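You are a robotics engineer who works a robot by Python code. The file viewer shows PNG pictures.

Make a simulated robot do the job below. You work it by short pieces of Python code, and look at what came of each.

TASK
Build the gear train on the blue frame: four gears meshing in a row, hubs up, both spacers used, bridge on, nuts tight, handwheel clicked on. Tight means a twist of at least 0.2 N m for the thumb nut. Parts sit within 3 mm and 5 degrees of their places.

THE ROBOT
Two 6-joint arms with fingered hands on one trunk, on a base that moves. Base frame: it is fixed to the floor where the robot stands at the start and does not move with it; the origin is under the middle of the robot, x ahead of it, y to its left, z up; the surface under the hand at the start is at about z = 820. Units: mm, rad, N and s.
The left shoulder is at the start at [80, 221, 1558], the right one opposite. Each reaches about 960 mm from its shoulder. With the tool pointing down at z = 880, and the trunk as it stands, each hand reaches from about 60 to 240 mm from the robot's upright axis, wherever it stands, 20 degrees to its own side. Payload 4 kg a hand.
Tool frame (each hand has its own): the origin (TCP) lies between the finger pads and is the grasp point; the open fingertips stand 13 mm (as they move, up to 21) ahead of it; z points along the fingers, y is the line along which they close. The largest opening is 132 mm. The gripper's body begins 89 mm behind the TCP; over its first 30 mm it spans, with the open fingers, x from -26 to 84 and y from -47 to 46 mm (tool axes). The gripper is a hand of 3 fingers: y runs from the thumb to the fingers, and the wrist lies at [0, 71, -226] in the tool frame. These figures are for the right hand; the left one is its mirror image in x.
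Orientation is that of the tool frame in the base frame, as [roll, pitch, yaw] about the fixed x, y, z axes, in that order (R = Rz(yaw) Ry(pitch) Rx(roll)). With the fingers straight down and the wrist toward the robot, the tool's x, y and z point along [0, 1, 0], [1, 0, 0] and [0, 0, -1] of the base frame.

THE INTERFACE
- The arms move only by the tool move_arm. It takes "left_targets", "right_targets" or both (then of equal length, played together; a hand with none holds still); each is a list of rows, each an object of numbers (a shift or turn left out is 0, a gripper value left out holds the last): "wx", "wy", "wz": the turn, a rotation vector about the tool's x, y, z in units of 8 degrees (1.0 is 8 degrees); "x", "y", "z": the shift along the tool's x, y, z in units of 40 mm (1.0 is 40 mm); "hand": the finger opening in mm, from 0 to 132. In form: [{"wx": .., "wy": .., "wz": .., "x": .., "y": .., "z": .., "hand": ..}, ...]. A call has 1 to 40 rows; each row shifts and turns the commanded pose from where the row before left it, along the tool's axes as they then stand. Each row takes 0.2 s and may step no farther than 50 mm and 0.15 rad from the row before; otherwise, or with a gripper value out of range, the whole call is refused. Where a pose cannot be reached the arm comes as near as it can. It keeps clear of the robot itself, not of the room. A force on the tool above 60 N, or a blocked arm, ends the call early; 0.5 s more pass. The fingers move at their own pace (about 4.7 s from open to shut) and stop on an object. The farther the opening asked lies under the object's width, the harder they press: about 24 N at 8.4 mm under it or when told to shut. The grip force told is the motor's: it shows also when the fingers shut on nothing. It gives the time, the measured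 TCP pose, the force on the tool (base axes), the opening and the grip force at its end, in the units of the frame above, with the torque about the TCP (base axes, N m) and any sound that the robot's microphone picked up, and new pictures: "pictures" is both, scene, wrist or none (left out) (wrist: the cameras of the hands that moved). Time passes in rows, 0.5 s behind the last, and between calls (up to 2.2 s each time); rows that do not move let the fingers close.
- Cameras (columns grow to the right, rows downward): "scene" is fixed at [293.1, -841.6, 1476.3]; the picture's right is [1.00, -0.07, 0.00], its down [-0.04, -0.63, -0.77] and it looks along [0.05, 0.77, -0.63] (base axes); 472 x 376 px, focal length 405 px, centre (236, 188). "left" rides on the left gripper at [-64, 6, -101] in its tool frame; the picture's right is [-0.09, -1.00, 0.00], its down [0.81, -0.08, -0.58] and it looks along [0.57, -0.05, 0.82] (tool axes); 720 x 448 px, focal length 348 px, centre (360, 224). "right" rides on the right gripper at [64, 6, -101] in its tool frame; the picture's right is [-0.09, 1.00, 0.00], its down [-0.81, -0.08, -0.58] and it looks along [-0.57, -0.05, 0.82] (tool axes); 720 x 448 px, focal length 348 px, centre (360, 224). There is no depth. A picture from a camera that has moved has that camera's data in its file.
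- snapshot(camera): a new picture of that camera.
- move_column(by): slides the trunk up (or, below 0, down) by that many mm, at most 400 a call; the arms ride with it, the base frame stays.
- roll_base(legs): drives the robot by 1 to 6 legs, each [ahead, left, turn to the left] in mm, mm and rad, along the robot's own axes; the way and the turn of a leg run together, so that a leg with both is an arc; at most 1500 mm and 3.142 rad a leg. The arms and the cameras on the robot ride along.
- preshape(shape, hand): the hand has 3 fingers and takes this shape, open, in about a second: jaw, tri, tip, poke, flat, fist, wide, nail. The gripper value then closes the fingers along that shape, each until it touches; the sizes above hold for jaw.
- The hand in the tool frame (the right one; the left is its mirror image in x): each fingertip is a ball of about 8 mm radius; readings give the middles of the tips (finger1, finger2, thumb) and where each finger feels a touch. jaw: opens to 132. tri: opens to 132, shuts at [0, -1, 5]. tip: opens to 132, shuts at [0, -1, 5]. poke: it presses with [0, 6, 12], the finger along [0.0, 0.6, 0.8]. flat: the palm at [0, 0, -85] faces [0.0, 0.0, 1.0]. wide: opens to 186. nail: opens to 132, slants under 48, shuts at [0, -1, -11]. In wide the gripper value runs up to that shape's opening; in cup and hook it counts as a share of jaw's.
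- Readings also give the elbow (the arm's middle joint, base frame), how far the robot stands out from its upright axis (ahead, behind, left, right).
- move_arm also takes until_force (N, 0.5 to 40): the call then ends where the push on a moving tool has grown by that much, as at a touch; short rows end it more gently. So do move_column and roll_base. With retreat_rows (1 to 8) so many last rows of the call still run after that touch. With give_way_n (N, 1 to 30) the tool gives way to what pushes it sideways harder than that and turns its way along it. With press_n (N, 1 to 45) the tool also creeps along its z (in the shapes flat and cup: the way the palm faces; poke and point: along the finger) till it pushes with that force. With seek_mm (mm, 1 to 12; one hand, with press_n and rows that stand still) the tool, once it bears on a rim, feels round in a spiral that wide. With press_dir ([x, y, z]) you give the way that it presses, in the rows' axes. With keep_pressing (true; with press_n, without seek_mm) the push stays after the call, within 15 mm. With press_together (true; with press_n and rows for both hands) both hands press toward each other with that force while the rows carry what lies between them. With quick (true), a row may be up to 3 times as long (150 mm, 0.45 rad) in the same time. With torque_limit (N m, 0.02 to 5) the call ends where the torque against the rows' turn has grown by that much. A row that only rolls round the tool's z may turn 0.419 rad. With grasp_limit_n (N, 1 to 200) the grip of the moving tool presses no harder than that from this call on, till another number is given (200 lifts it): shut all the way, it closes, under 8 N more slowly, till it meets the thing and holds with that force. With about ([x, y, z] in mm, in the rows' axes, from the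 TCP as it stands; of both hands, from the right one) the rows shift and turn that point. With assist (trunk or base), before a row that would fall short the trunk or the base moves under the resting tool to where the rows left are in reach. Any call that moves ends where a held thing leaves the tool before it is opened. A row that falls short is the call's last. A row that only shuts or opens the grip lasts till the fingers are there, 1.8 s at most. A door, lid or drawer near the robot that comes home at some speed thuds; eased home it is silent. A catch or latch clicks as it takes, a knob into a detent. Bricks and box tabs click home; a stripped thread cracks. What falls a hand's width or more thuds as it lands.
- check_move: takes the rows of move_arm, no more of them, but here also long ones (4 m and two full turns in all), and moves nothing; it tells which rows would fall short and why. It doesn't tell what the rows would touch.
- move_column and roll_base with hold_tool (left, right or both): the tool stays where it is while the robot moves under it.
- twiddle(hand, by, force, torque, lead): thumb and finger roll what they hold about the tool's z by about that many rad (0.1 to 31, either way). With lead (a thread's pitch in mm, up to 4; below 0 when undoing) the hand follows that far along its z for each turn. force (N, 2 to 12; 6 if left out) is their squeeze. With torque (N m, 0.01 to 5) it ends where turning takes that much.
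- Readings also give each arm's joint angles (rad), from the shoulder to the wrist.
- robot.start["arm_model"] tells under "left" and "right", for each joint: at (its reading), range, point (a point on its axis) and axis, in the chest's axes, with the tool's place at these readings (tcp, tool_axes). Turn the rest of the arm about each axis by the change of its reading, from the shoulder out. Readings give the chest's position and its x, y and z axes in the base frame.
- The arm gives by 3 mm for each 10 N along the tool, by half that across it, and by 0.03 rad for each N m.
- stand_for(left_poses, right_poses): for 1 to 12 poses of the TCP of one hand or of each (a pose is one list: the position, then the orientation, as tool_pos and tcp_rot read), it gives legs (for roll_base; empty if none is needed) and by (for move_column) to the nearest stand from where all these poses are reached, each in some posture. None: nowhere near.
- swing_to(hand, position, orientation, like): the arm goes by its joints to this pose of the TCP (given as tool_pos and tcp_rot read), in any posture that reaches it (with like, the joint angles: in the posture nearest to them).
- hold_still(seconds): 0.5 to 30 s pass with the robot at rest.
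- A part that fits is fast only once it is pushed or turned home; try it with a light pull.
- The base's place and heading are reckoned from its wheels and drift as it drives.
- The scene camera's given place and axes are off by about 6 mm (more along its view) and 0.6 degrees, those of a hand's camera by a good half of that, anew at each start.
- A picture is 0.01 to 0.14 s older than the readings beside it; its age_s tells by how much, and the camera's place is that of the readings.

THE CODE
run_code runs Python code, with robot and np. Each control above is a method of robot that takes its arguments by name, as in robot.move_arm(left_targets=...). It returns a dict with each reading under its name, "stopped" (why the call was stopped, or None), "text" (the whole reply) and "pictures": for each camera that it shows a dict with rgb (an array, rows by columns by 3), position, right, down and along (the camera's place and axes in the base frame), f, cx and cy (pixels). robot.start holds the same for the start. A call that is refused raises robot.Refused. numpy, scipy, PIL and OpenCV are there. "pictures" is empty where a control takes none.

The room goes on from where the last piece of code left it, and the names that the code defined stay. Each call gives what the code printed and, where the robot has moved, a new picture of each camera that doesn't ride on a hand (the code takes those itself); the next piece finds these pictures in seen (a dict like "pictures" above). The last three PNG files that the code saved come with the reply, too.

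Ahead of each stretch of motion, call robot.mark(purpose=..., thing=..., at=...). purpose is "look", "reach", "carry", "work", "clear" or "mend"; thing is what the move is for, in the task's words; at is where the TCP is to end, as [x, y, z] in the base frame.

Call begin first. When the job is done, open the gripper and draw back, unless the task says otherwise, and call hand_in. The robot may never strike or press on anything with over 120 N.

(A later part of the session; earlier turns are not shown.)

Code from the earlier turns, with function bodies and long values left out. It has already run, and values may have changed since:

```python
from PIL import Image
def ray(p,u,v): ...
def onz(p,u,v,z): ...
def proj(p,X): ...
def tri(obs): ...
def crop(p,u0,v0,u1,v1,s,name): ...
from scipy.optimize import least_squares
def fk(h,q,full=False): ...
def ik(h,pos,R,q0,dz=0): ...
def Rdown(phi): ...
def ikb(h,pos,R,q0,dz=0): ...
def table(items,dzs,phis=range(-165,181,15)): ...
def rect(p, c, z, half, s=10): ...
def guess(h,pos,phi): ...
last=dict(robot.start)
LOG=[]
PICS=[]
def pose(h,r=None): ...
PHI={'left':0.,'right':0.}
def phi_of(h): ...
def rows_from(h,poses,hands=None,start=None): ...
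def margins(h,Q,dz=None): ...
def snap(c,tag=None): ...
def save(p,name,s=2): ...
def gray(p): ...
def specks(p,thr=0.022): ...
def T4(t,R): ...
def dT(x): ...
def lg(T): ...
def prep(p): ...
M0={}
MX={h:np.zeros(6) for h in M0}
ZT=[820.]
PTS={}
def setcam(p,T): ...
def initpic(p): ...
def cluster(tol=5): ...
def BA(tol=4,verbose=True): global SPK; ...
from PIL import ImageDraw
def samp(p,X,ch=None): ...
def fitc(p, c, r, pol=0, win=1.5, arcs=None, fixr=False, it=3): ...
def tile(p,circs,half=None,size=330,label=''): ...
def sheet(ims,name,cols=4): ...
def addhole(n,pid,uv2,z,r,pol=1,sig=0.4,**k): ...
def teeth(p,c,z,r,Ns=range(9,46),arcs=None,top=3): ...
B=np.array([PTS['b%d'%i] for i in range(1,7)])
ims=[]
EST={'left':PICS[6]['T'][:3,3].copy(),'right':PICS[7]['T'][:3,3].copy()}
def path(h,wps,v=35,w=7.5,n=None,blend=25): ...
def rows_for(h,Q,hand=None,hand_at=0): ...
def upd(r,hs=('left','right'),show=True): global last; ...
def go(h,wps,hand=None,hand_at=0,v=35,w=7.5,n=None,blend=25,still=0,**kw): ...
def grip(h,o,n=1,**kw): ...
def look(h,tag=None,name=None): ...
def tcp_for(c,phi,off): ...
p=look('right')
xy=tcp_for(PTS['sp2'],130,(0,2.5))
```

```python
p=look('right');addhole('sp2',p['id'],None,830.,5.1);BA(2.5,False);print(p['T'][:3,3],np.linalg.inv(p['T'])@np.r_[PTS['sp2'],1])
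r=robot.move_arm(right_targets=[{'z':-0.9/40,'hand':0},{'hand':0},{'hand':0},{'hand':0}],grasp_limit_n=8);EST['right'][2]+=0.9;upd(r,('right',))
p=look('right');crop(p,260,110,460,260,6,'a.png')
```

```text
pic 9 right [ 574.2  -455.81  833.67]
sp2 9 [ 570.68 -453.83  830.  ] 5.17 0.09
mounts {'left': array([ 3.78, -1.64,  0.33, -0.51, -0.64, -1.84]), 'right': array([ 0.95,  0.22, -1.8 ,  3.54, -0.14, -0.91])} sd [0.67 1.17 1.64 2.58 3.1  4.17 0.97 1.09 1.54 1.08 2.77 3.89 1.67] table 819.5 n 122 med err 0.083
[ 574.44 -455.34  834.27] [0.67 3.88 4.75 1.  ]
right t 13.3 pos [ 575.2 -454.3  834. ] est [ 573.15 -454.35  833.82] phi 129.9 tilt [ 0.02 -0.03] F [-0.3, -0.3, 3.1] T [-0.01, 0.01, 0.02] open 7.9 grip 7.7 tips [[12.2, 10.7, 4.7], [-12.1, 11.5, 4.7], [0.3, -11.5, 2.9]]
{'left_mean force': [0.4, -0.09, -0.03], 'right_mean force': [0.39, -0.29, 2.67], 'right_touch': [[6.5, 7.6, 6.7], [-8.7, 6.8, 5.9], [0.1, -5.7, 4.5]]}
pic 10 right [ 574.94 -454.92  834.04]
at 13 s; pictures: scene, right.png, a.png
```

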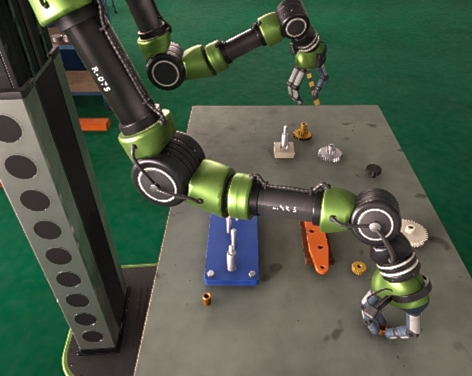

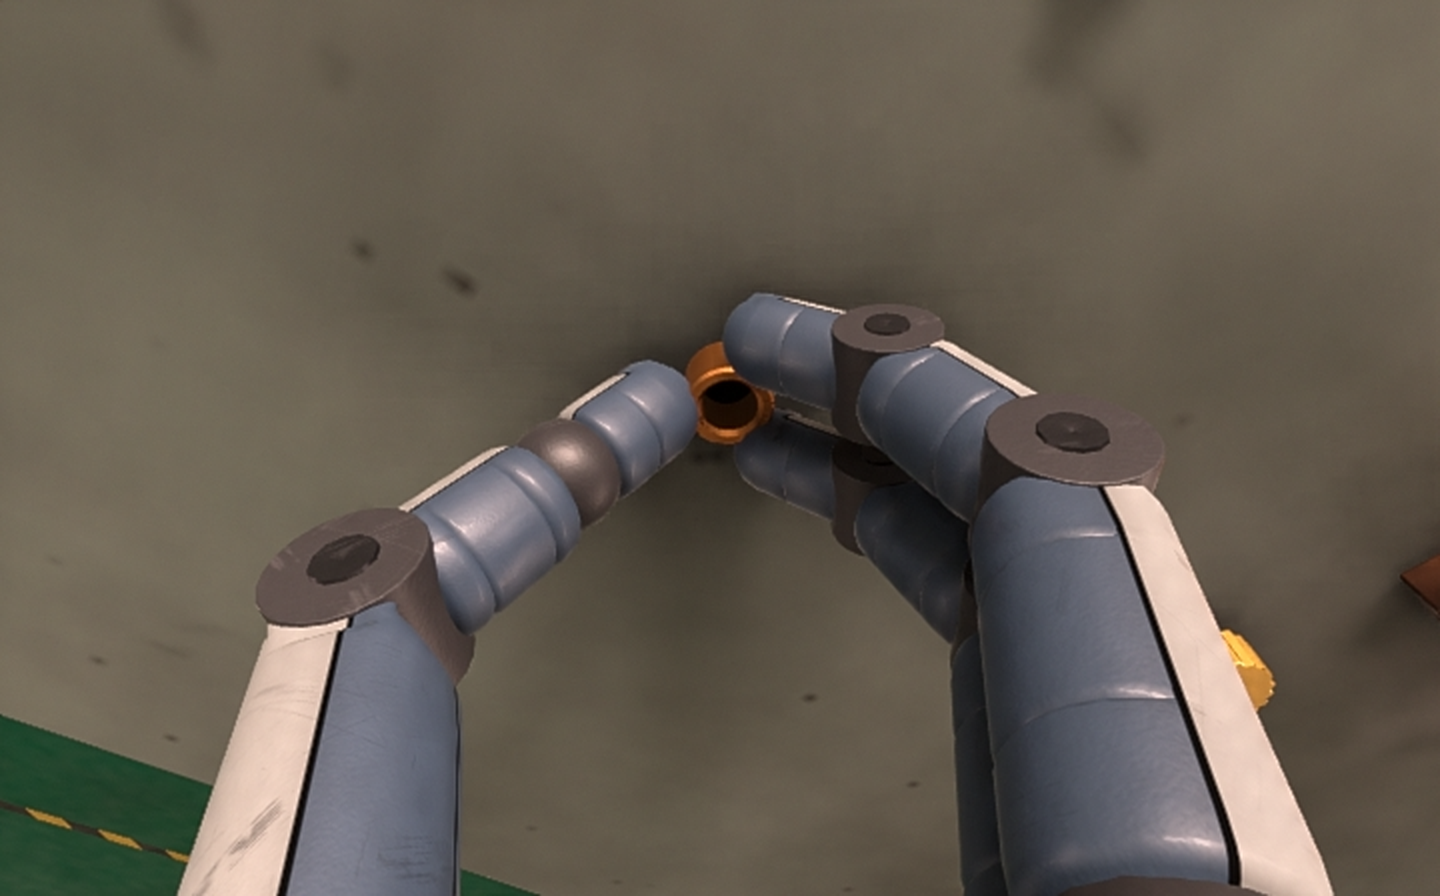

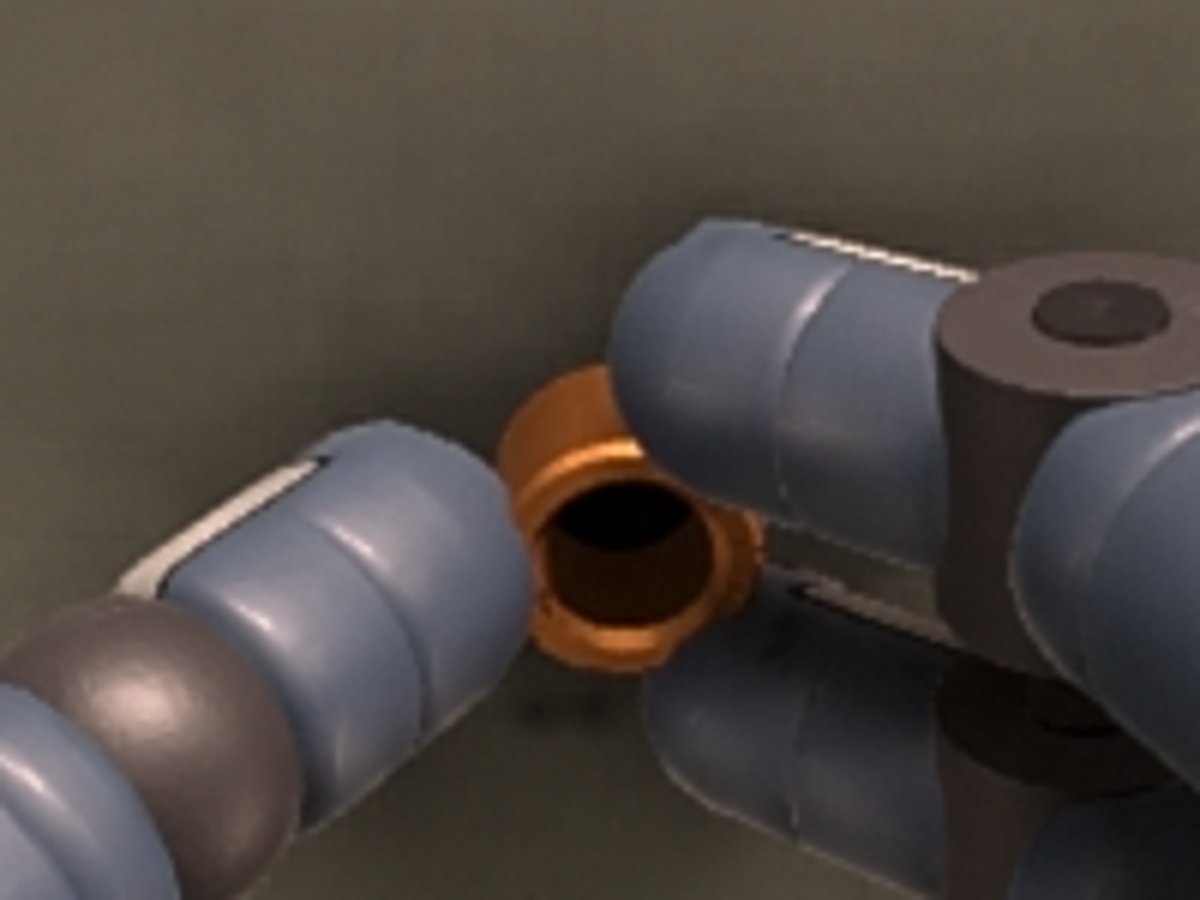

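```python
r=robot.snapshot(camera='right');print(r.keys(),r['text'])
S=PICS[0]
sob={'brass':(911,370),'silver':(994,436),'white':(1232,682),'sp2':(1144,982),'b1':(924,577),'b2':(926.5,622),'b3':(952,654),'b4':(935,693),'b5':(961,742),'b6':(967,802)}
for n in('b1','b2'):PTS[n]=onz(PICS[5],*PICS[5]['obs'][n][:2],PTS['b3'][2])
def f(x):
    setcam(S,S['Tc0']@dT(x));return np.r_[np.concatenate([(proj(S,PTS[n])-np.array(uv)/3)/0.35 for n,uv in sob.items()]),x/[6,6,10,10,10,10]]
s=least_squares(f,np.zeros(6));print(s.x,f(s.x)[:20]*.35);TS=S['Tc0']@dT(s.x);setcam(PICS[3],TS)
print('hole',tri([(S,190+331/8,160+386/8),(PICS[4],93/2,430/2)]))
print('studL',tri([(S,190+347/8,160+100/8),(PICS[4],23/2,428/2)]))
crop(PICS[4],0,120,140,340,6,'a.png')
```

```text
dict_keys(['stopped', 'text', 'taken', 'pictures']) taken
[ -4.39 -10.15  -9.25   3.37  -3.09  13.87] [-0.11  0.5   0.23  0.2  -0.35 -0.33  0.16  0.76  0.22 -0.14  0.12 -0.24
  0.05 -0.15 -0.08 -0.15 -0.17 -0.23 -0.07 -0.31]
hole (array([ 322.51, -114.89,  836.07]), [array([0.5, 0.2]), array([-1.2, -0.4])])
studL (array([331.92, -58.38, 900.95]), [array([0.4, 0.1]), array([-1.2, -0.4])])
at 13 s; pictures: a.png
```

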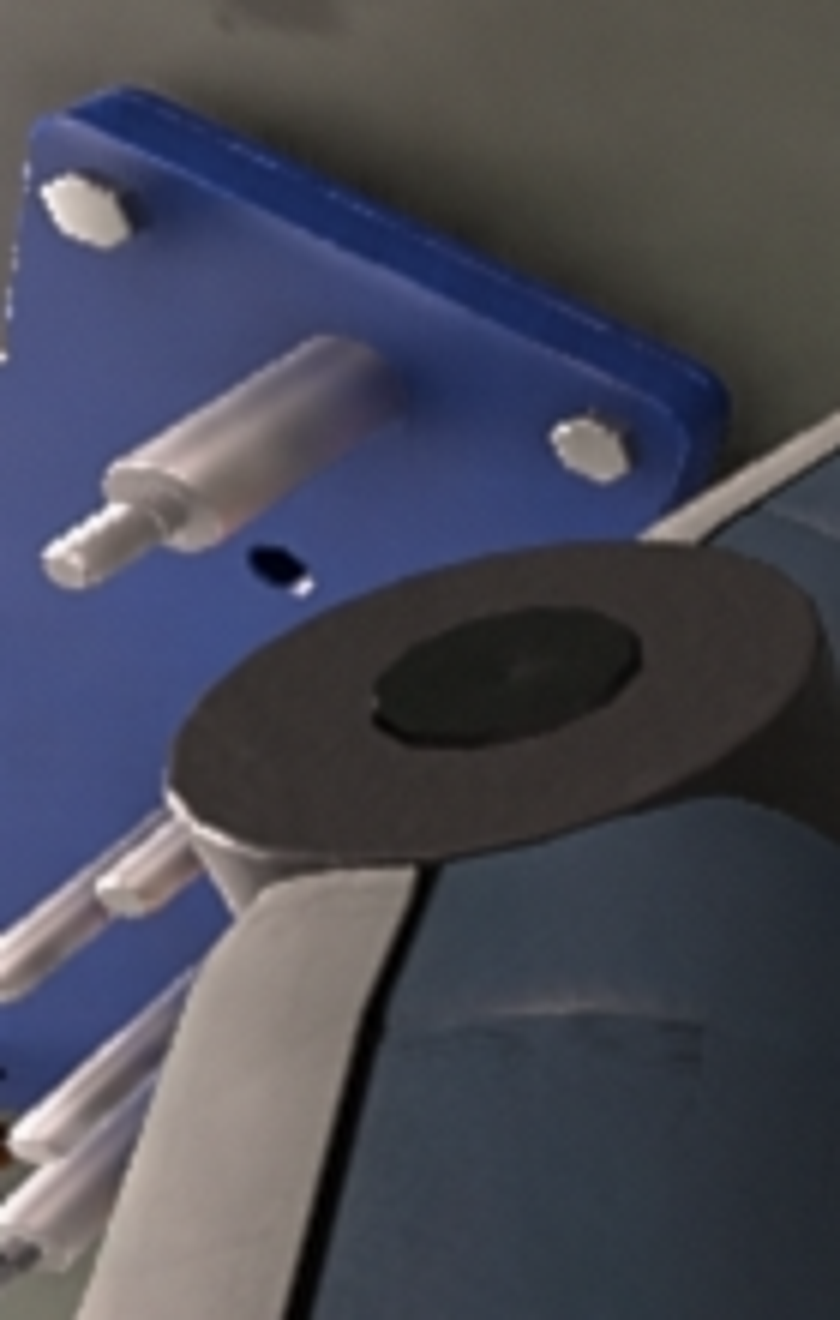

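```python
for n,(u,v,z) in dict(s1=(379,330,890),s2=(310,430,890),s3=(347,558,890),studR=(326,688,901),sp1=(131,1088,841)).items():print(n,onz(S,190+u/8,160+v/8,z))
EST['right']=np.array([574.55,-455.5,833.8])
xy=tcp_for((311.5,-193.5),155,(0,2.5))
robot.mark(purpose='carry',thing='short spacer',at=[*map(float,xy),851])
go('right',[(574.55,-455.5,905,130),(430,-310,935,145),(*xy,928,155)],v=28,blend=40)
```

```text
s1 [ 333.69 -151.82  890.  ]
s2 [ 311.88 -191.64  890.  ]
s3 [ 318.66 -241.48  890.  ]
studR [ 309.99 -296.82  901.  ]
sp1 [ 257.67 -366.33  841.  ]
right t 17.6 pos [ 313.6 -192.1  927.6] est [ 313.77 -194.56  928.  ] phi 155.1 tilt [-0.13  0.06] F [-1.1, 0.3, -0.2] T [-0.04, 0.01, 0.0] open 7.9 grip 8.1 tips [[12.2, 10.7, 4.7], [-12.1, 10.0, 4.8], [0.3, -11.5, 2.9]]
{'right_touch': [[6.9, 8.6, 4.4], [-7.0, 6.6, 5.9], [-0.3, -5.4, 4.0]]}
at 18 s; pictures: scene
```

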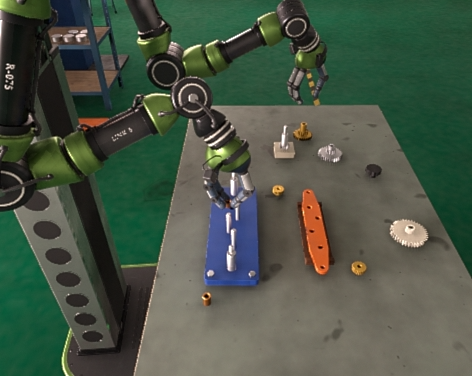

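```python
p=look('right');crop(p,260,60,460,260,6,'a.png')
```

```text
pic 11 right [ 313.41 -192.29  927.27]
at 18 s; pictures: right.png, a.png
```

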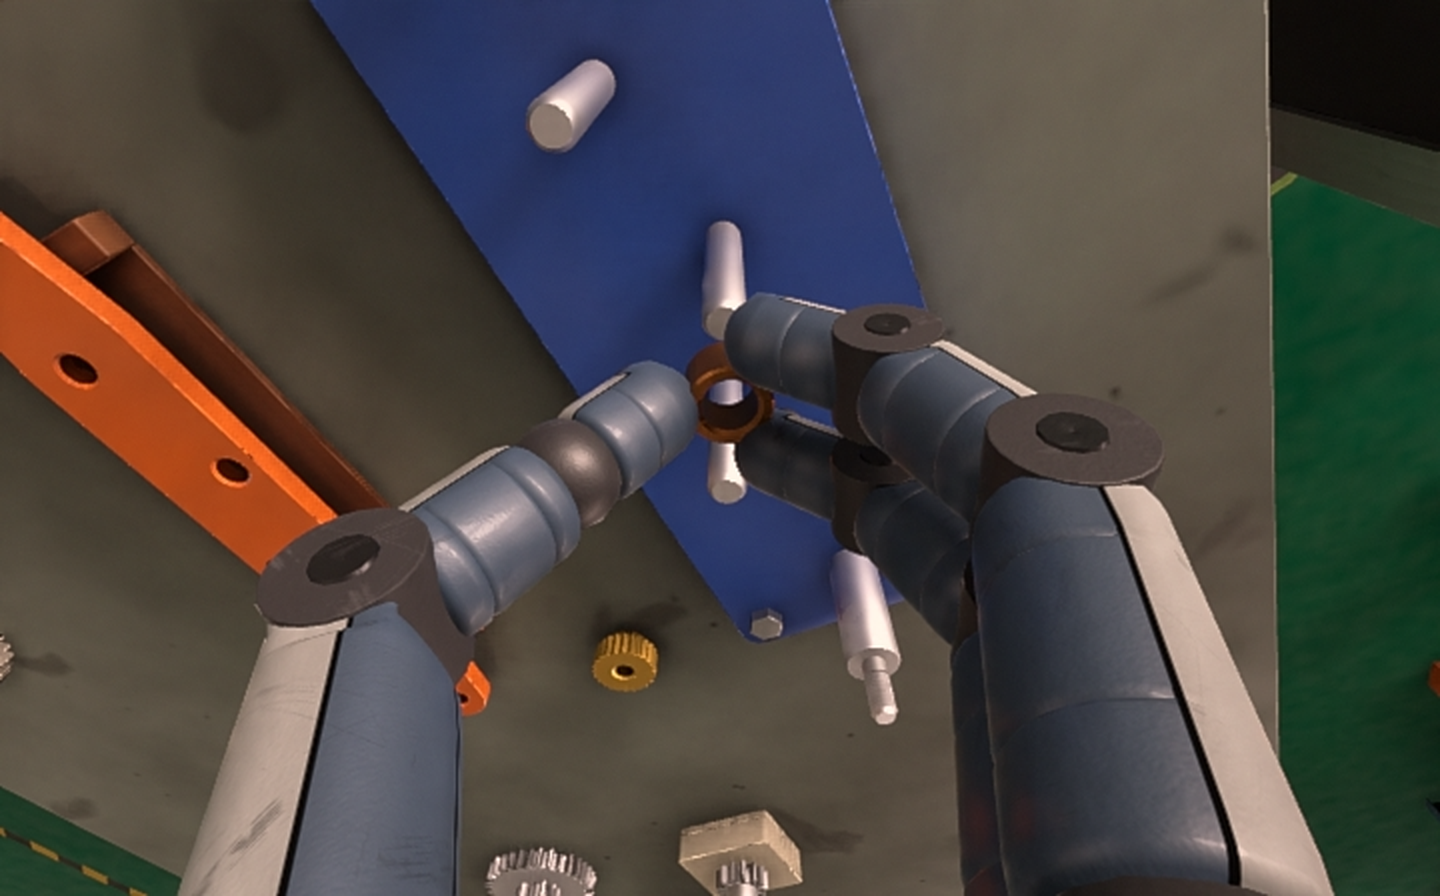

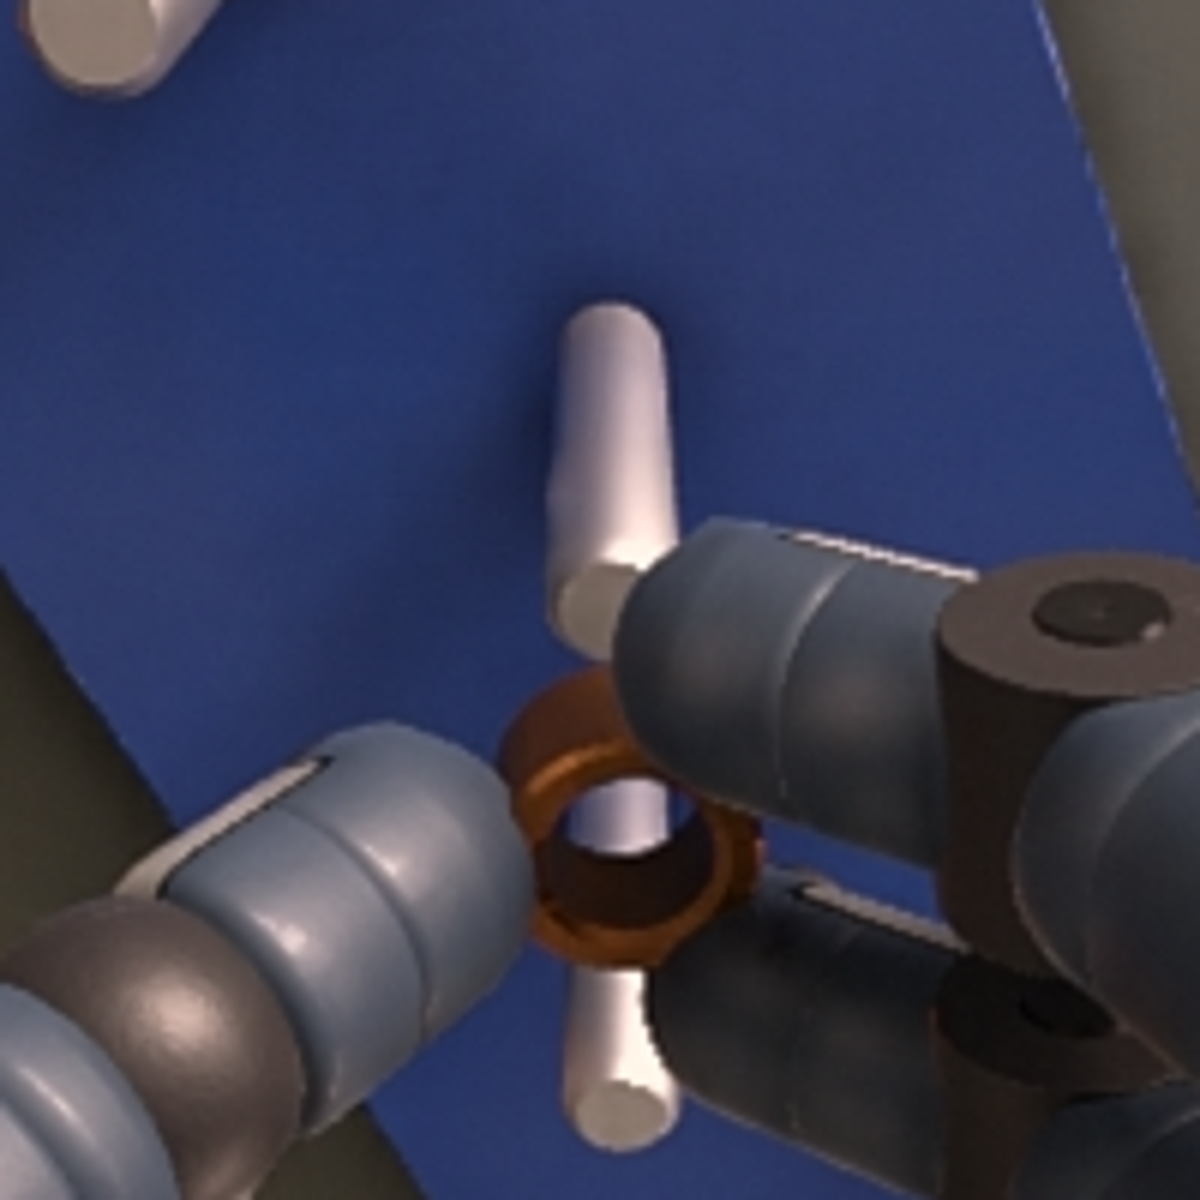

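```python
def toolcam(p):
    q={k:p[k] for k in('rgb','f','cx','cy','id')};setcam(q,M0[p['cam']]@dT(MX[p['cam']]));return q
pid=p['id'];ims=[]
ims.append(addhole('b3',pid,(78,369),839,5.1));ims.append(addhole('b2',pid,(232,470),839,5.1))
BA(3,False);print(p['T'][:3,3],p['x'])
ims.append(addhole('s3',pid,(550,126),891,3.8,pol=1,win=0.7,arcs=[(150,330)],fixr=True))
ims.append(addhole('s2',pid,(2*(260+610/6),2*(60+607/6)),891,3.8,pol=0,win=0.7,arcs=[(-140,60)],fixr=True))
ims.append(addhole('s1',pid,(2*(260+620/6),2*(60+1113/6)),891,3.8,pol=0,win=0.7,fixr=True))
q=toolcam(p)
c,r,e=fitc(q,onz(q,260+630/6,60+853/6,4.7),5.17,pol=1,win=0.7,arcs=[(80,280)],fixr=True);print(c,r,e);ims.append(tile(q,[(c,r)]))
c2,r,e=fitc(q,onz(q,260+620/6,60+785/6,14),5.17,pol=-1,win=1,arcs=[(130,230)],fixr=True);print(c2,r,e);ims.append(tile(q,[(c2,r),(c2,8)]))
sheet(ims,'a.png')
for z in(888,890,892,894):
    X=[onz(p,*p['obs'][n][:2],z) for n in('s1','s2','s3')];print(z,X,np.linalg.norm(X[0]-X[1]),np.linalg.norm(X[2]-X[1]),np.linalg.norm(X[2]-X[0]),np.linalg.norm(PTS['b3']-PTS['b5']))
```

```text
b3 11 [ 503.44 -258.82  839.  ] 5.17 0.09
b2 11 [ 495.56 -208.89  839.  ] 5.16 0.05
mounts {'left': array([ 4.06, -1.74,  0.52, -0.39, -2.81,  1.61]), 'right': array([ 0.96,  0.3 , -1.86,  3.85, -0.3 , -0.51])} sd [0.64 1.16 1.52 2.57 2.5  3.16 0.93 1.05 1.5  0.99 2.54 3.57 1.61] table 819.68 n 149 med err 0.09
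[ 313.53 -192.51  926.93] [ 0.15 -0.21  0.34  0.15  0.39  0.12]
s3 11 [ 319.07 -242.32  891.  ] 3.8 0.08
s2 11 [ 311.47 -192.36  891.  ] 3.8 0.06
s1 11 [ 334.05 -151.8   891.  ] 3.8 0.06
[-1.01  2.61  4.7 ] 5.17 0.04812480604587188
[-1.07  2.1  14.  ] 5.17 0.019835624866870738
888 [array([ 335.22, -149.71,  888.  ]), array([ 312.15, -191.15,  888.  ]), array([ 319.92, -242.19,  888.  ])] 47.43499028355603 51.62777847152663 93.74235528964518 7.412841325608673
890 [array([ 334.44, -151.1 ,  890.  ]), array([ 311.69, -191.96,  890.  ]), array([ 319.35, -242.28,  890.  ])] 46.765141792414106 50.89872193955662 92.41858195541462 7.412841325608673
892 [array([ 333.66, -152.49,  892.  ]), array([ 311.24, -192.77,  892.  ]), array([ 318.79, -242.36,  892.  ])] 46.095293301272235 50.16966540758665 91.09480862118411 7.412841325608673
894 [array([ 332.88, -153.88,  894.  ]), array([ 310.78, -193.57,  894.  ]), array([ 318.22, -242.45,  894.  ])] 45.425444810130394 49.44060887561664 89.7710352869536 7.412841325608673
at 18 s; pictures: a.png
```

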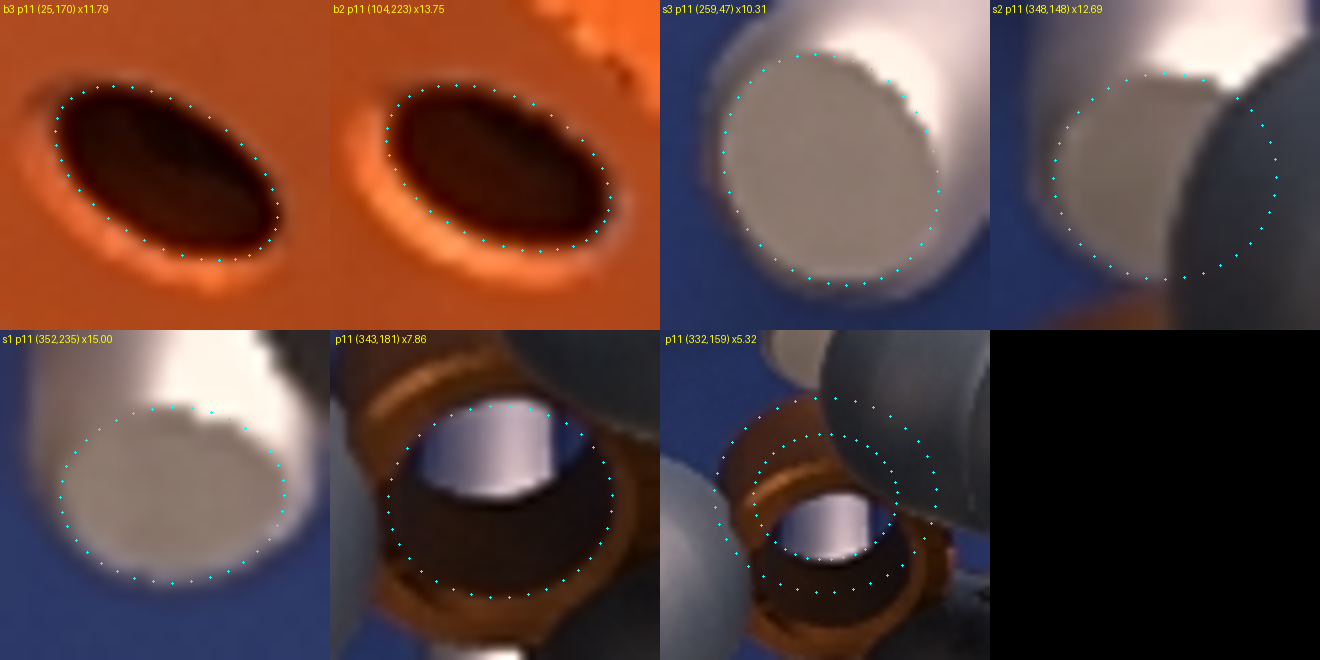

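```python
p['obs']['b5']=p['obs'].pop('b3');p['obs']['b4']=p['obs'].pop('b2')
BA(2.5);
for n in('b1','b2'):PTS[n]=onz(PICS[5],*PICS[5]['obs'][n][:2],PTS['b3'][2])
zt=PICS[10]['T'][2,3]-PTS['sp2'][2];print('spacer hole z in tool',zt)
q=toolcam(p)
c,r,e=fitc(q,onz(q,260+630/6,60+853/6,zt),5.17,pol=1,win=0.7,arcs=[(80,280)],fixr=True);print(c,r,e)
c2,r,e=fitc(q,onz(q,260+620/6,60+785/6,zt+9.3),5.17,pol=-1,win=1,arcs=[(130,230)],fixr=True);print(c2,r,e)
for z in(891,891.5,892):
    X=[onz(p,*p['obs'][n][:2],z) for n in('s1','s2','s3')];print(z,X,np.linalg.norm(X[2]-X[0]),np.linalg.norm(PTS['b3']-PTS['b5']))
# plate height from the foot of the shafts
X=[onz(p,*p['obs'][n][:2],891.6) for n in('s1','s2','s3')]
for z in (834,836,838):
    print(z,fitc(p,np.r_[X[1][:2],z],4.9,pol=-1,win=1.5,arcs=[(170,320)],fixr=True)[0]-X[1],fitc(p,np.r_[X[2][:2],z],4.9,pol=-1,win=1.5,arcs=[(120,270)],fixr=True)[0]-X[2])
print(np.linalg.inv(p['T'])@np.r_[X[1],1])
```

```text
mounts {'left': array([ 4.1 , -1.76,  0.54, -0.36, -3.17,  2.16]), 'right': array([ 0.6 ,  0.38, -1.82,  3.88,  0.72, -2.09])} sd [0.63 1.15 1.49 2.57 2.38 2.94 0.56 1.01 1.34 0.98 1.45 1.59 1.6 ] table 819.67 n 146 med err 0.087
6 left tcp [562.63 218.36 956.29] x [-0.44 -0.   -0.28 -0.17 -0.39  0.25] nobs 16
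7 right tcp [ 572.92 -457.66  923.64] x [-0.3  -0.62  0.22  0.16 -0.02  0.04] nobs 21
8 right tcp [ 571.86 -453.26  839.67] x [ 0.88  0.23 -0.09 -0.34 -0.28  0.97] nobs 15
9 right tcp [ 574.39 -455.22  834.65] x [-0.52  0.34 -0.98  0.18 -0.42 -0.91] nobs 13
10 right tcp [ 574.79 -455.05  833.93] x [ 0.2  -0.01  0.11  0.21  0.56 -0.63] nobs 14
11 right tcp [ 313.63 -192.48  926.98] x [ 0.09 -0.28  0.29  0.24  0.4   0.11] nobs 3
b3 [ 518.58 -168.17  838.9 ] sd [0.62 0.5  1.71] err [0.   0.01]
b4 [ 496.05 -208.94  838.83] sd [0.54 0.46 1.64] err [0.05 0.1  0.05]
b5 [ 503.9  -258.88  838.91] sd [0.48 0.43 1.63] err [0.13 0.11 0.07 0.  ]
b6 [ 495.59 -313.17  838.82] sd [0.46 0.47 1.63] err [0.2  0.04 0.09]
brass [562.25 218.54 863.8 ] sd [0.42 0.44 1.65] err [0.03 0.15 0.07]
silver [621.04 109.06 853.1 ] sd [0.93 1.48 2.48] err [0.17 0.12]
sp2 [ 571.6  -452.92  829.83] sd [0.46 0.48 1.64] err [0.19 0.22 0.1  0.16 0.23]
white [ 718.51 -218.13  841.87] sd [0.54 0.55 1.64] err [0.05 0.24 0.13]
spacer hole z in tool 4.109521293235275
[-0.69  2.37  4.11] 5.17 0.03617179722244046
[-0.77  1.84 13.41] 5.17 0.026898718386726195
891 [array([ 334.36, -151.73,  891.  ]), array([ 311.84, -192.36,  891.  ]), array([ 319.55, -242.33,  891.  ])] 91.80397360158128 91.88646509777084
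891.5 [array([ 334.17, -152.08,  891.5 ]), array([ 311.73, -192.56,  891.5 ]), array([ 319.41, -242.35,  891.5 ])] 91.47304055427232 91.88646509777084
892 [array([ 333.97, -152.43,  892.  ]), array([ 311.62, -192.77,  892.  ]), array([ 319.27, -242.38,  892.  ])] 91.14210750696334 91.88646509777084
834 [ -0.08   0.46 -57.6 ] [  0.15  -0.2  -57.6 ]
836 [ -0.36  -0.06 -55.6 ] [ -0.19  -0.24 -55.6 ]
838 [ -0.64  -0.59 -53.6 ] [ -0.53  -0.28 -53.6 ]
[ 0.92  1.62 35.38  1.  ]
at 18 s; pictures: none, as the robot has not moved
```

```python
SH={n:onz(p,*p['obs'][n][:2],891) for n in('s1','s2','s3')};PTS.update(SH)
go('right',[(313.77-0.45,-194.56-0.6,908.5,155)],v=10)
p=look('right');pid=p['id'];crop(p,260,110,460,310,6,'b.png')
ims=[addhole('s3',pid,None,891,3.8,pol=0,win=1.2,fixr=True),addhole('s1',pid,None,891,3.8,pol=0,win=1.2,fixr=True),addhole('b5',pid,None,839,5.1),addhole('b4',pid,None,839,5.1)]
sheet(ims,'a.png')
```

```text
right t 18.8 pos [ 312.6 -194.1  909. ] est [ 313.32 -195.16  908.5 ] phi 155.0 tilt [-0.13  0.06] F [0.0, -0.7, -0.5] T [0.0, -0.01, 0.03] open 7.9 grip 8.4 tips [[12.3, 10.3, 5.3], [-12.1, 10.0, 4.8], [0.6, -12.5, 3.8]]
{'right_touch': [[5.7, 7.0, 4.3], [-7.0, 7.3, 5.2], [0.1, -4.8, 3.8]]}
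pic 12 right [ 313.19 -193.54  908.76]
s3 12 [ 319.94 -242.33  891.  ] 3.8 0.04
s1 12 [ 334.63 -151.14  891.  ] 3.8 0.1
b5 12 [ 504.56 -258.48  839.  ] 5.16 0.09
b4 12 [ 496.66 -208.38  839.  ] 5.16 0.09
at 19 s; pictures: scene, right.png, b.png, a.png
```

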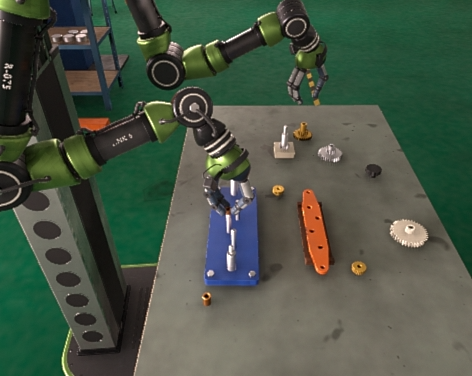

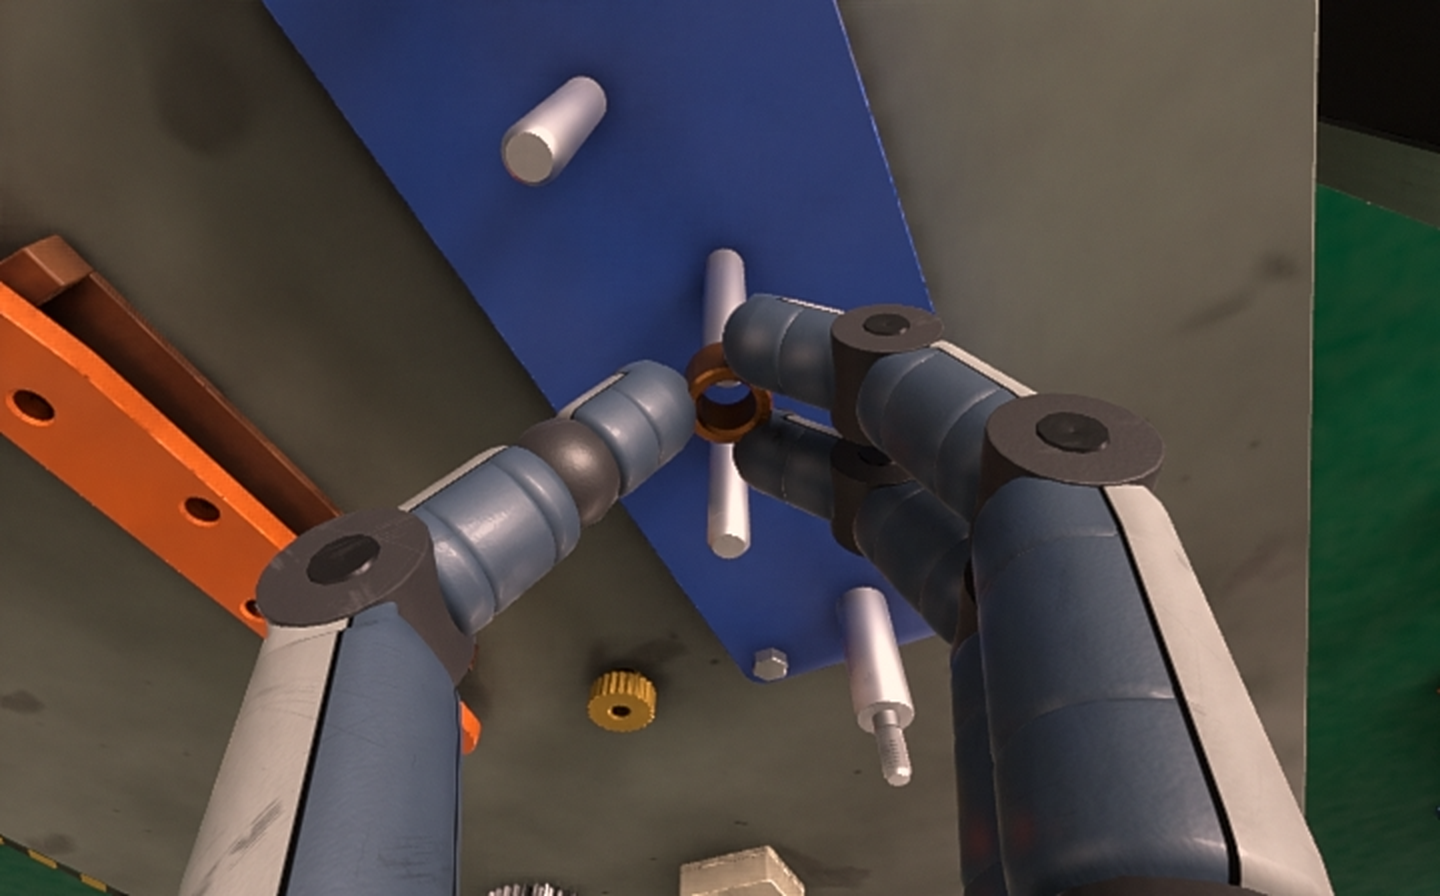

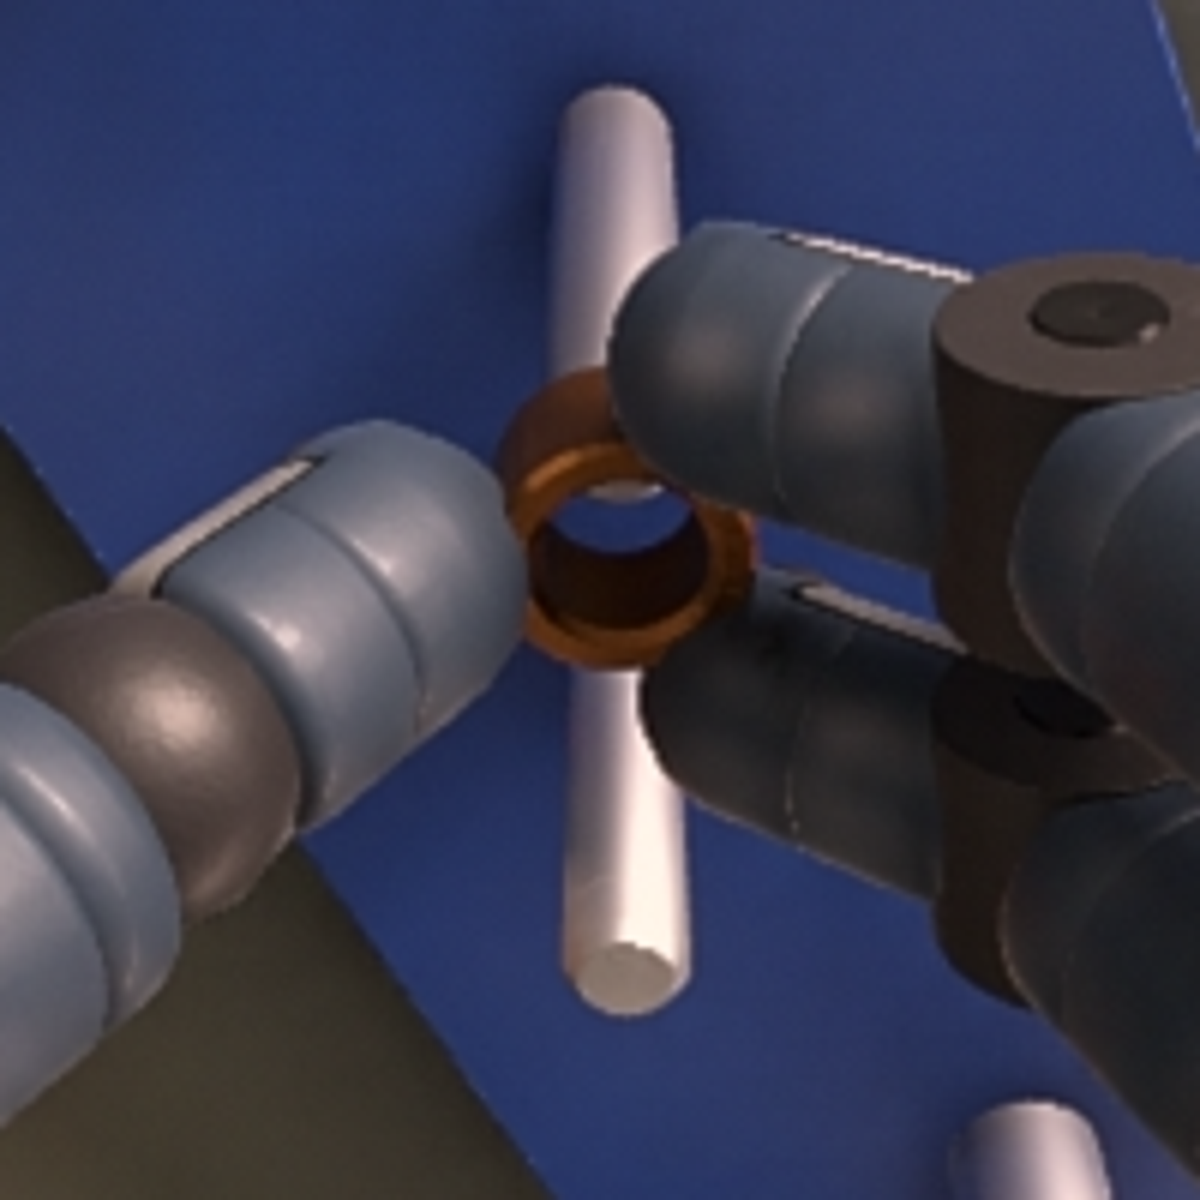

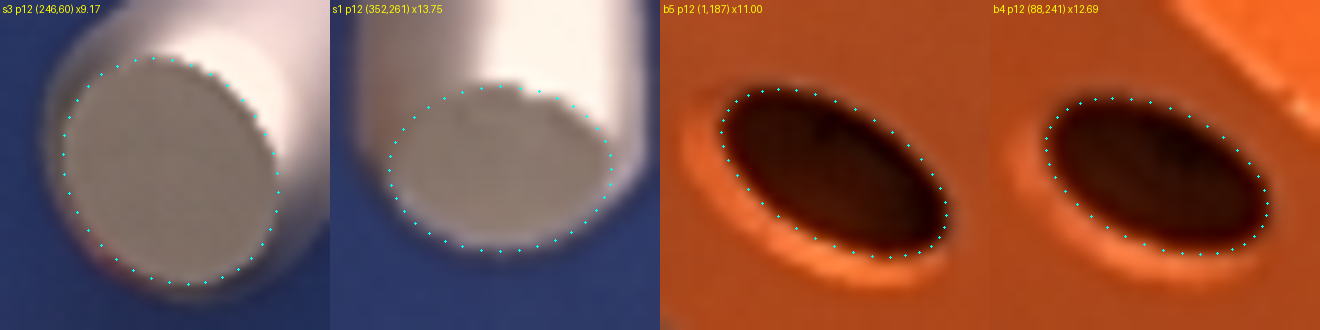

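```python
go('right',[(313.32,-195.0,849.5,155)],v=5,until_force=4)
p=look('right');crop(p,260,110,460,310,6,'b.png')
```

```text
right t 22.3 pos [ 313.5 -194.5  849.8] est [ 313.32 -195.    849.5 ] phi 154.9 tilt [ 0.21 -0.04] F [0.3, -0.5, 4.0] T [-0.06, -0.03, 0.0] open 6.8 grip 7.8 tips [[12.3, 10.3, 5.3], [-11.7, 10.7, 5.4], [0.6, -12.5, 3.8]]
{'right_touch': [[7.4, 8.6, 5.7], [-6.6, 6.7, 4.9], [-0.4, -7.5, 8.1]]}
pic 13 right [ 313.8  -194.69  849.99]
at 22 s; pictures: scene, right.png, b.png
```

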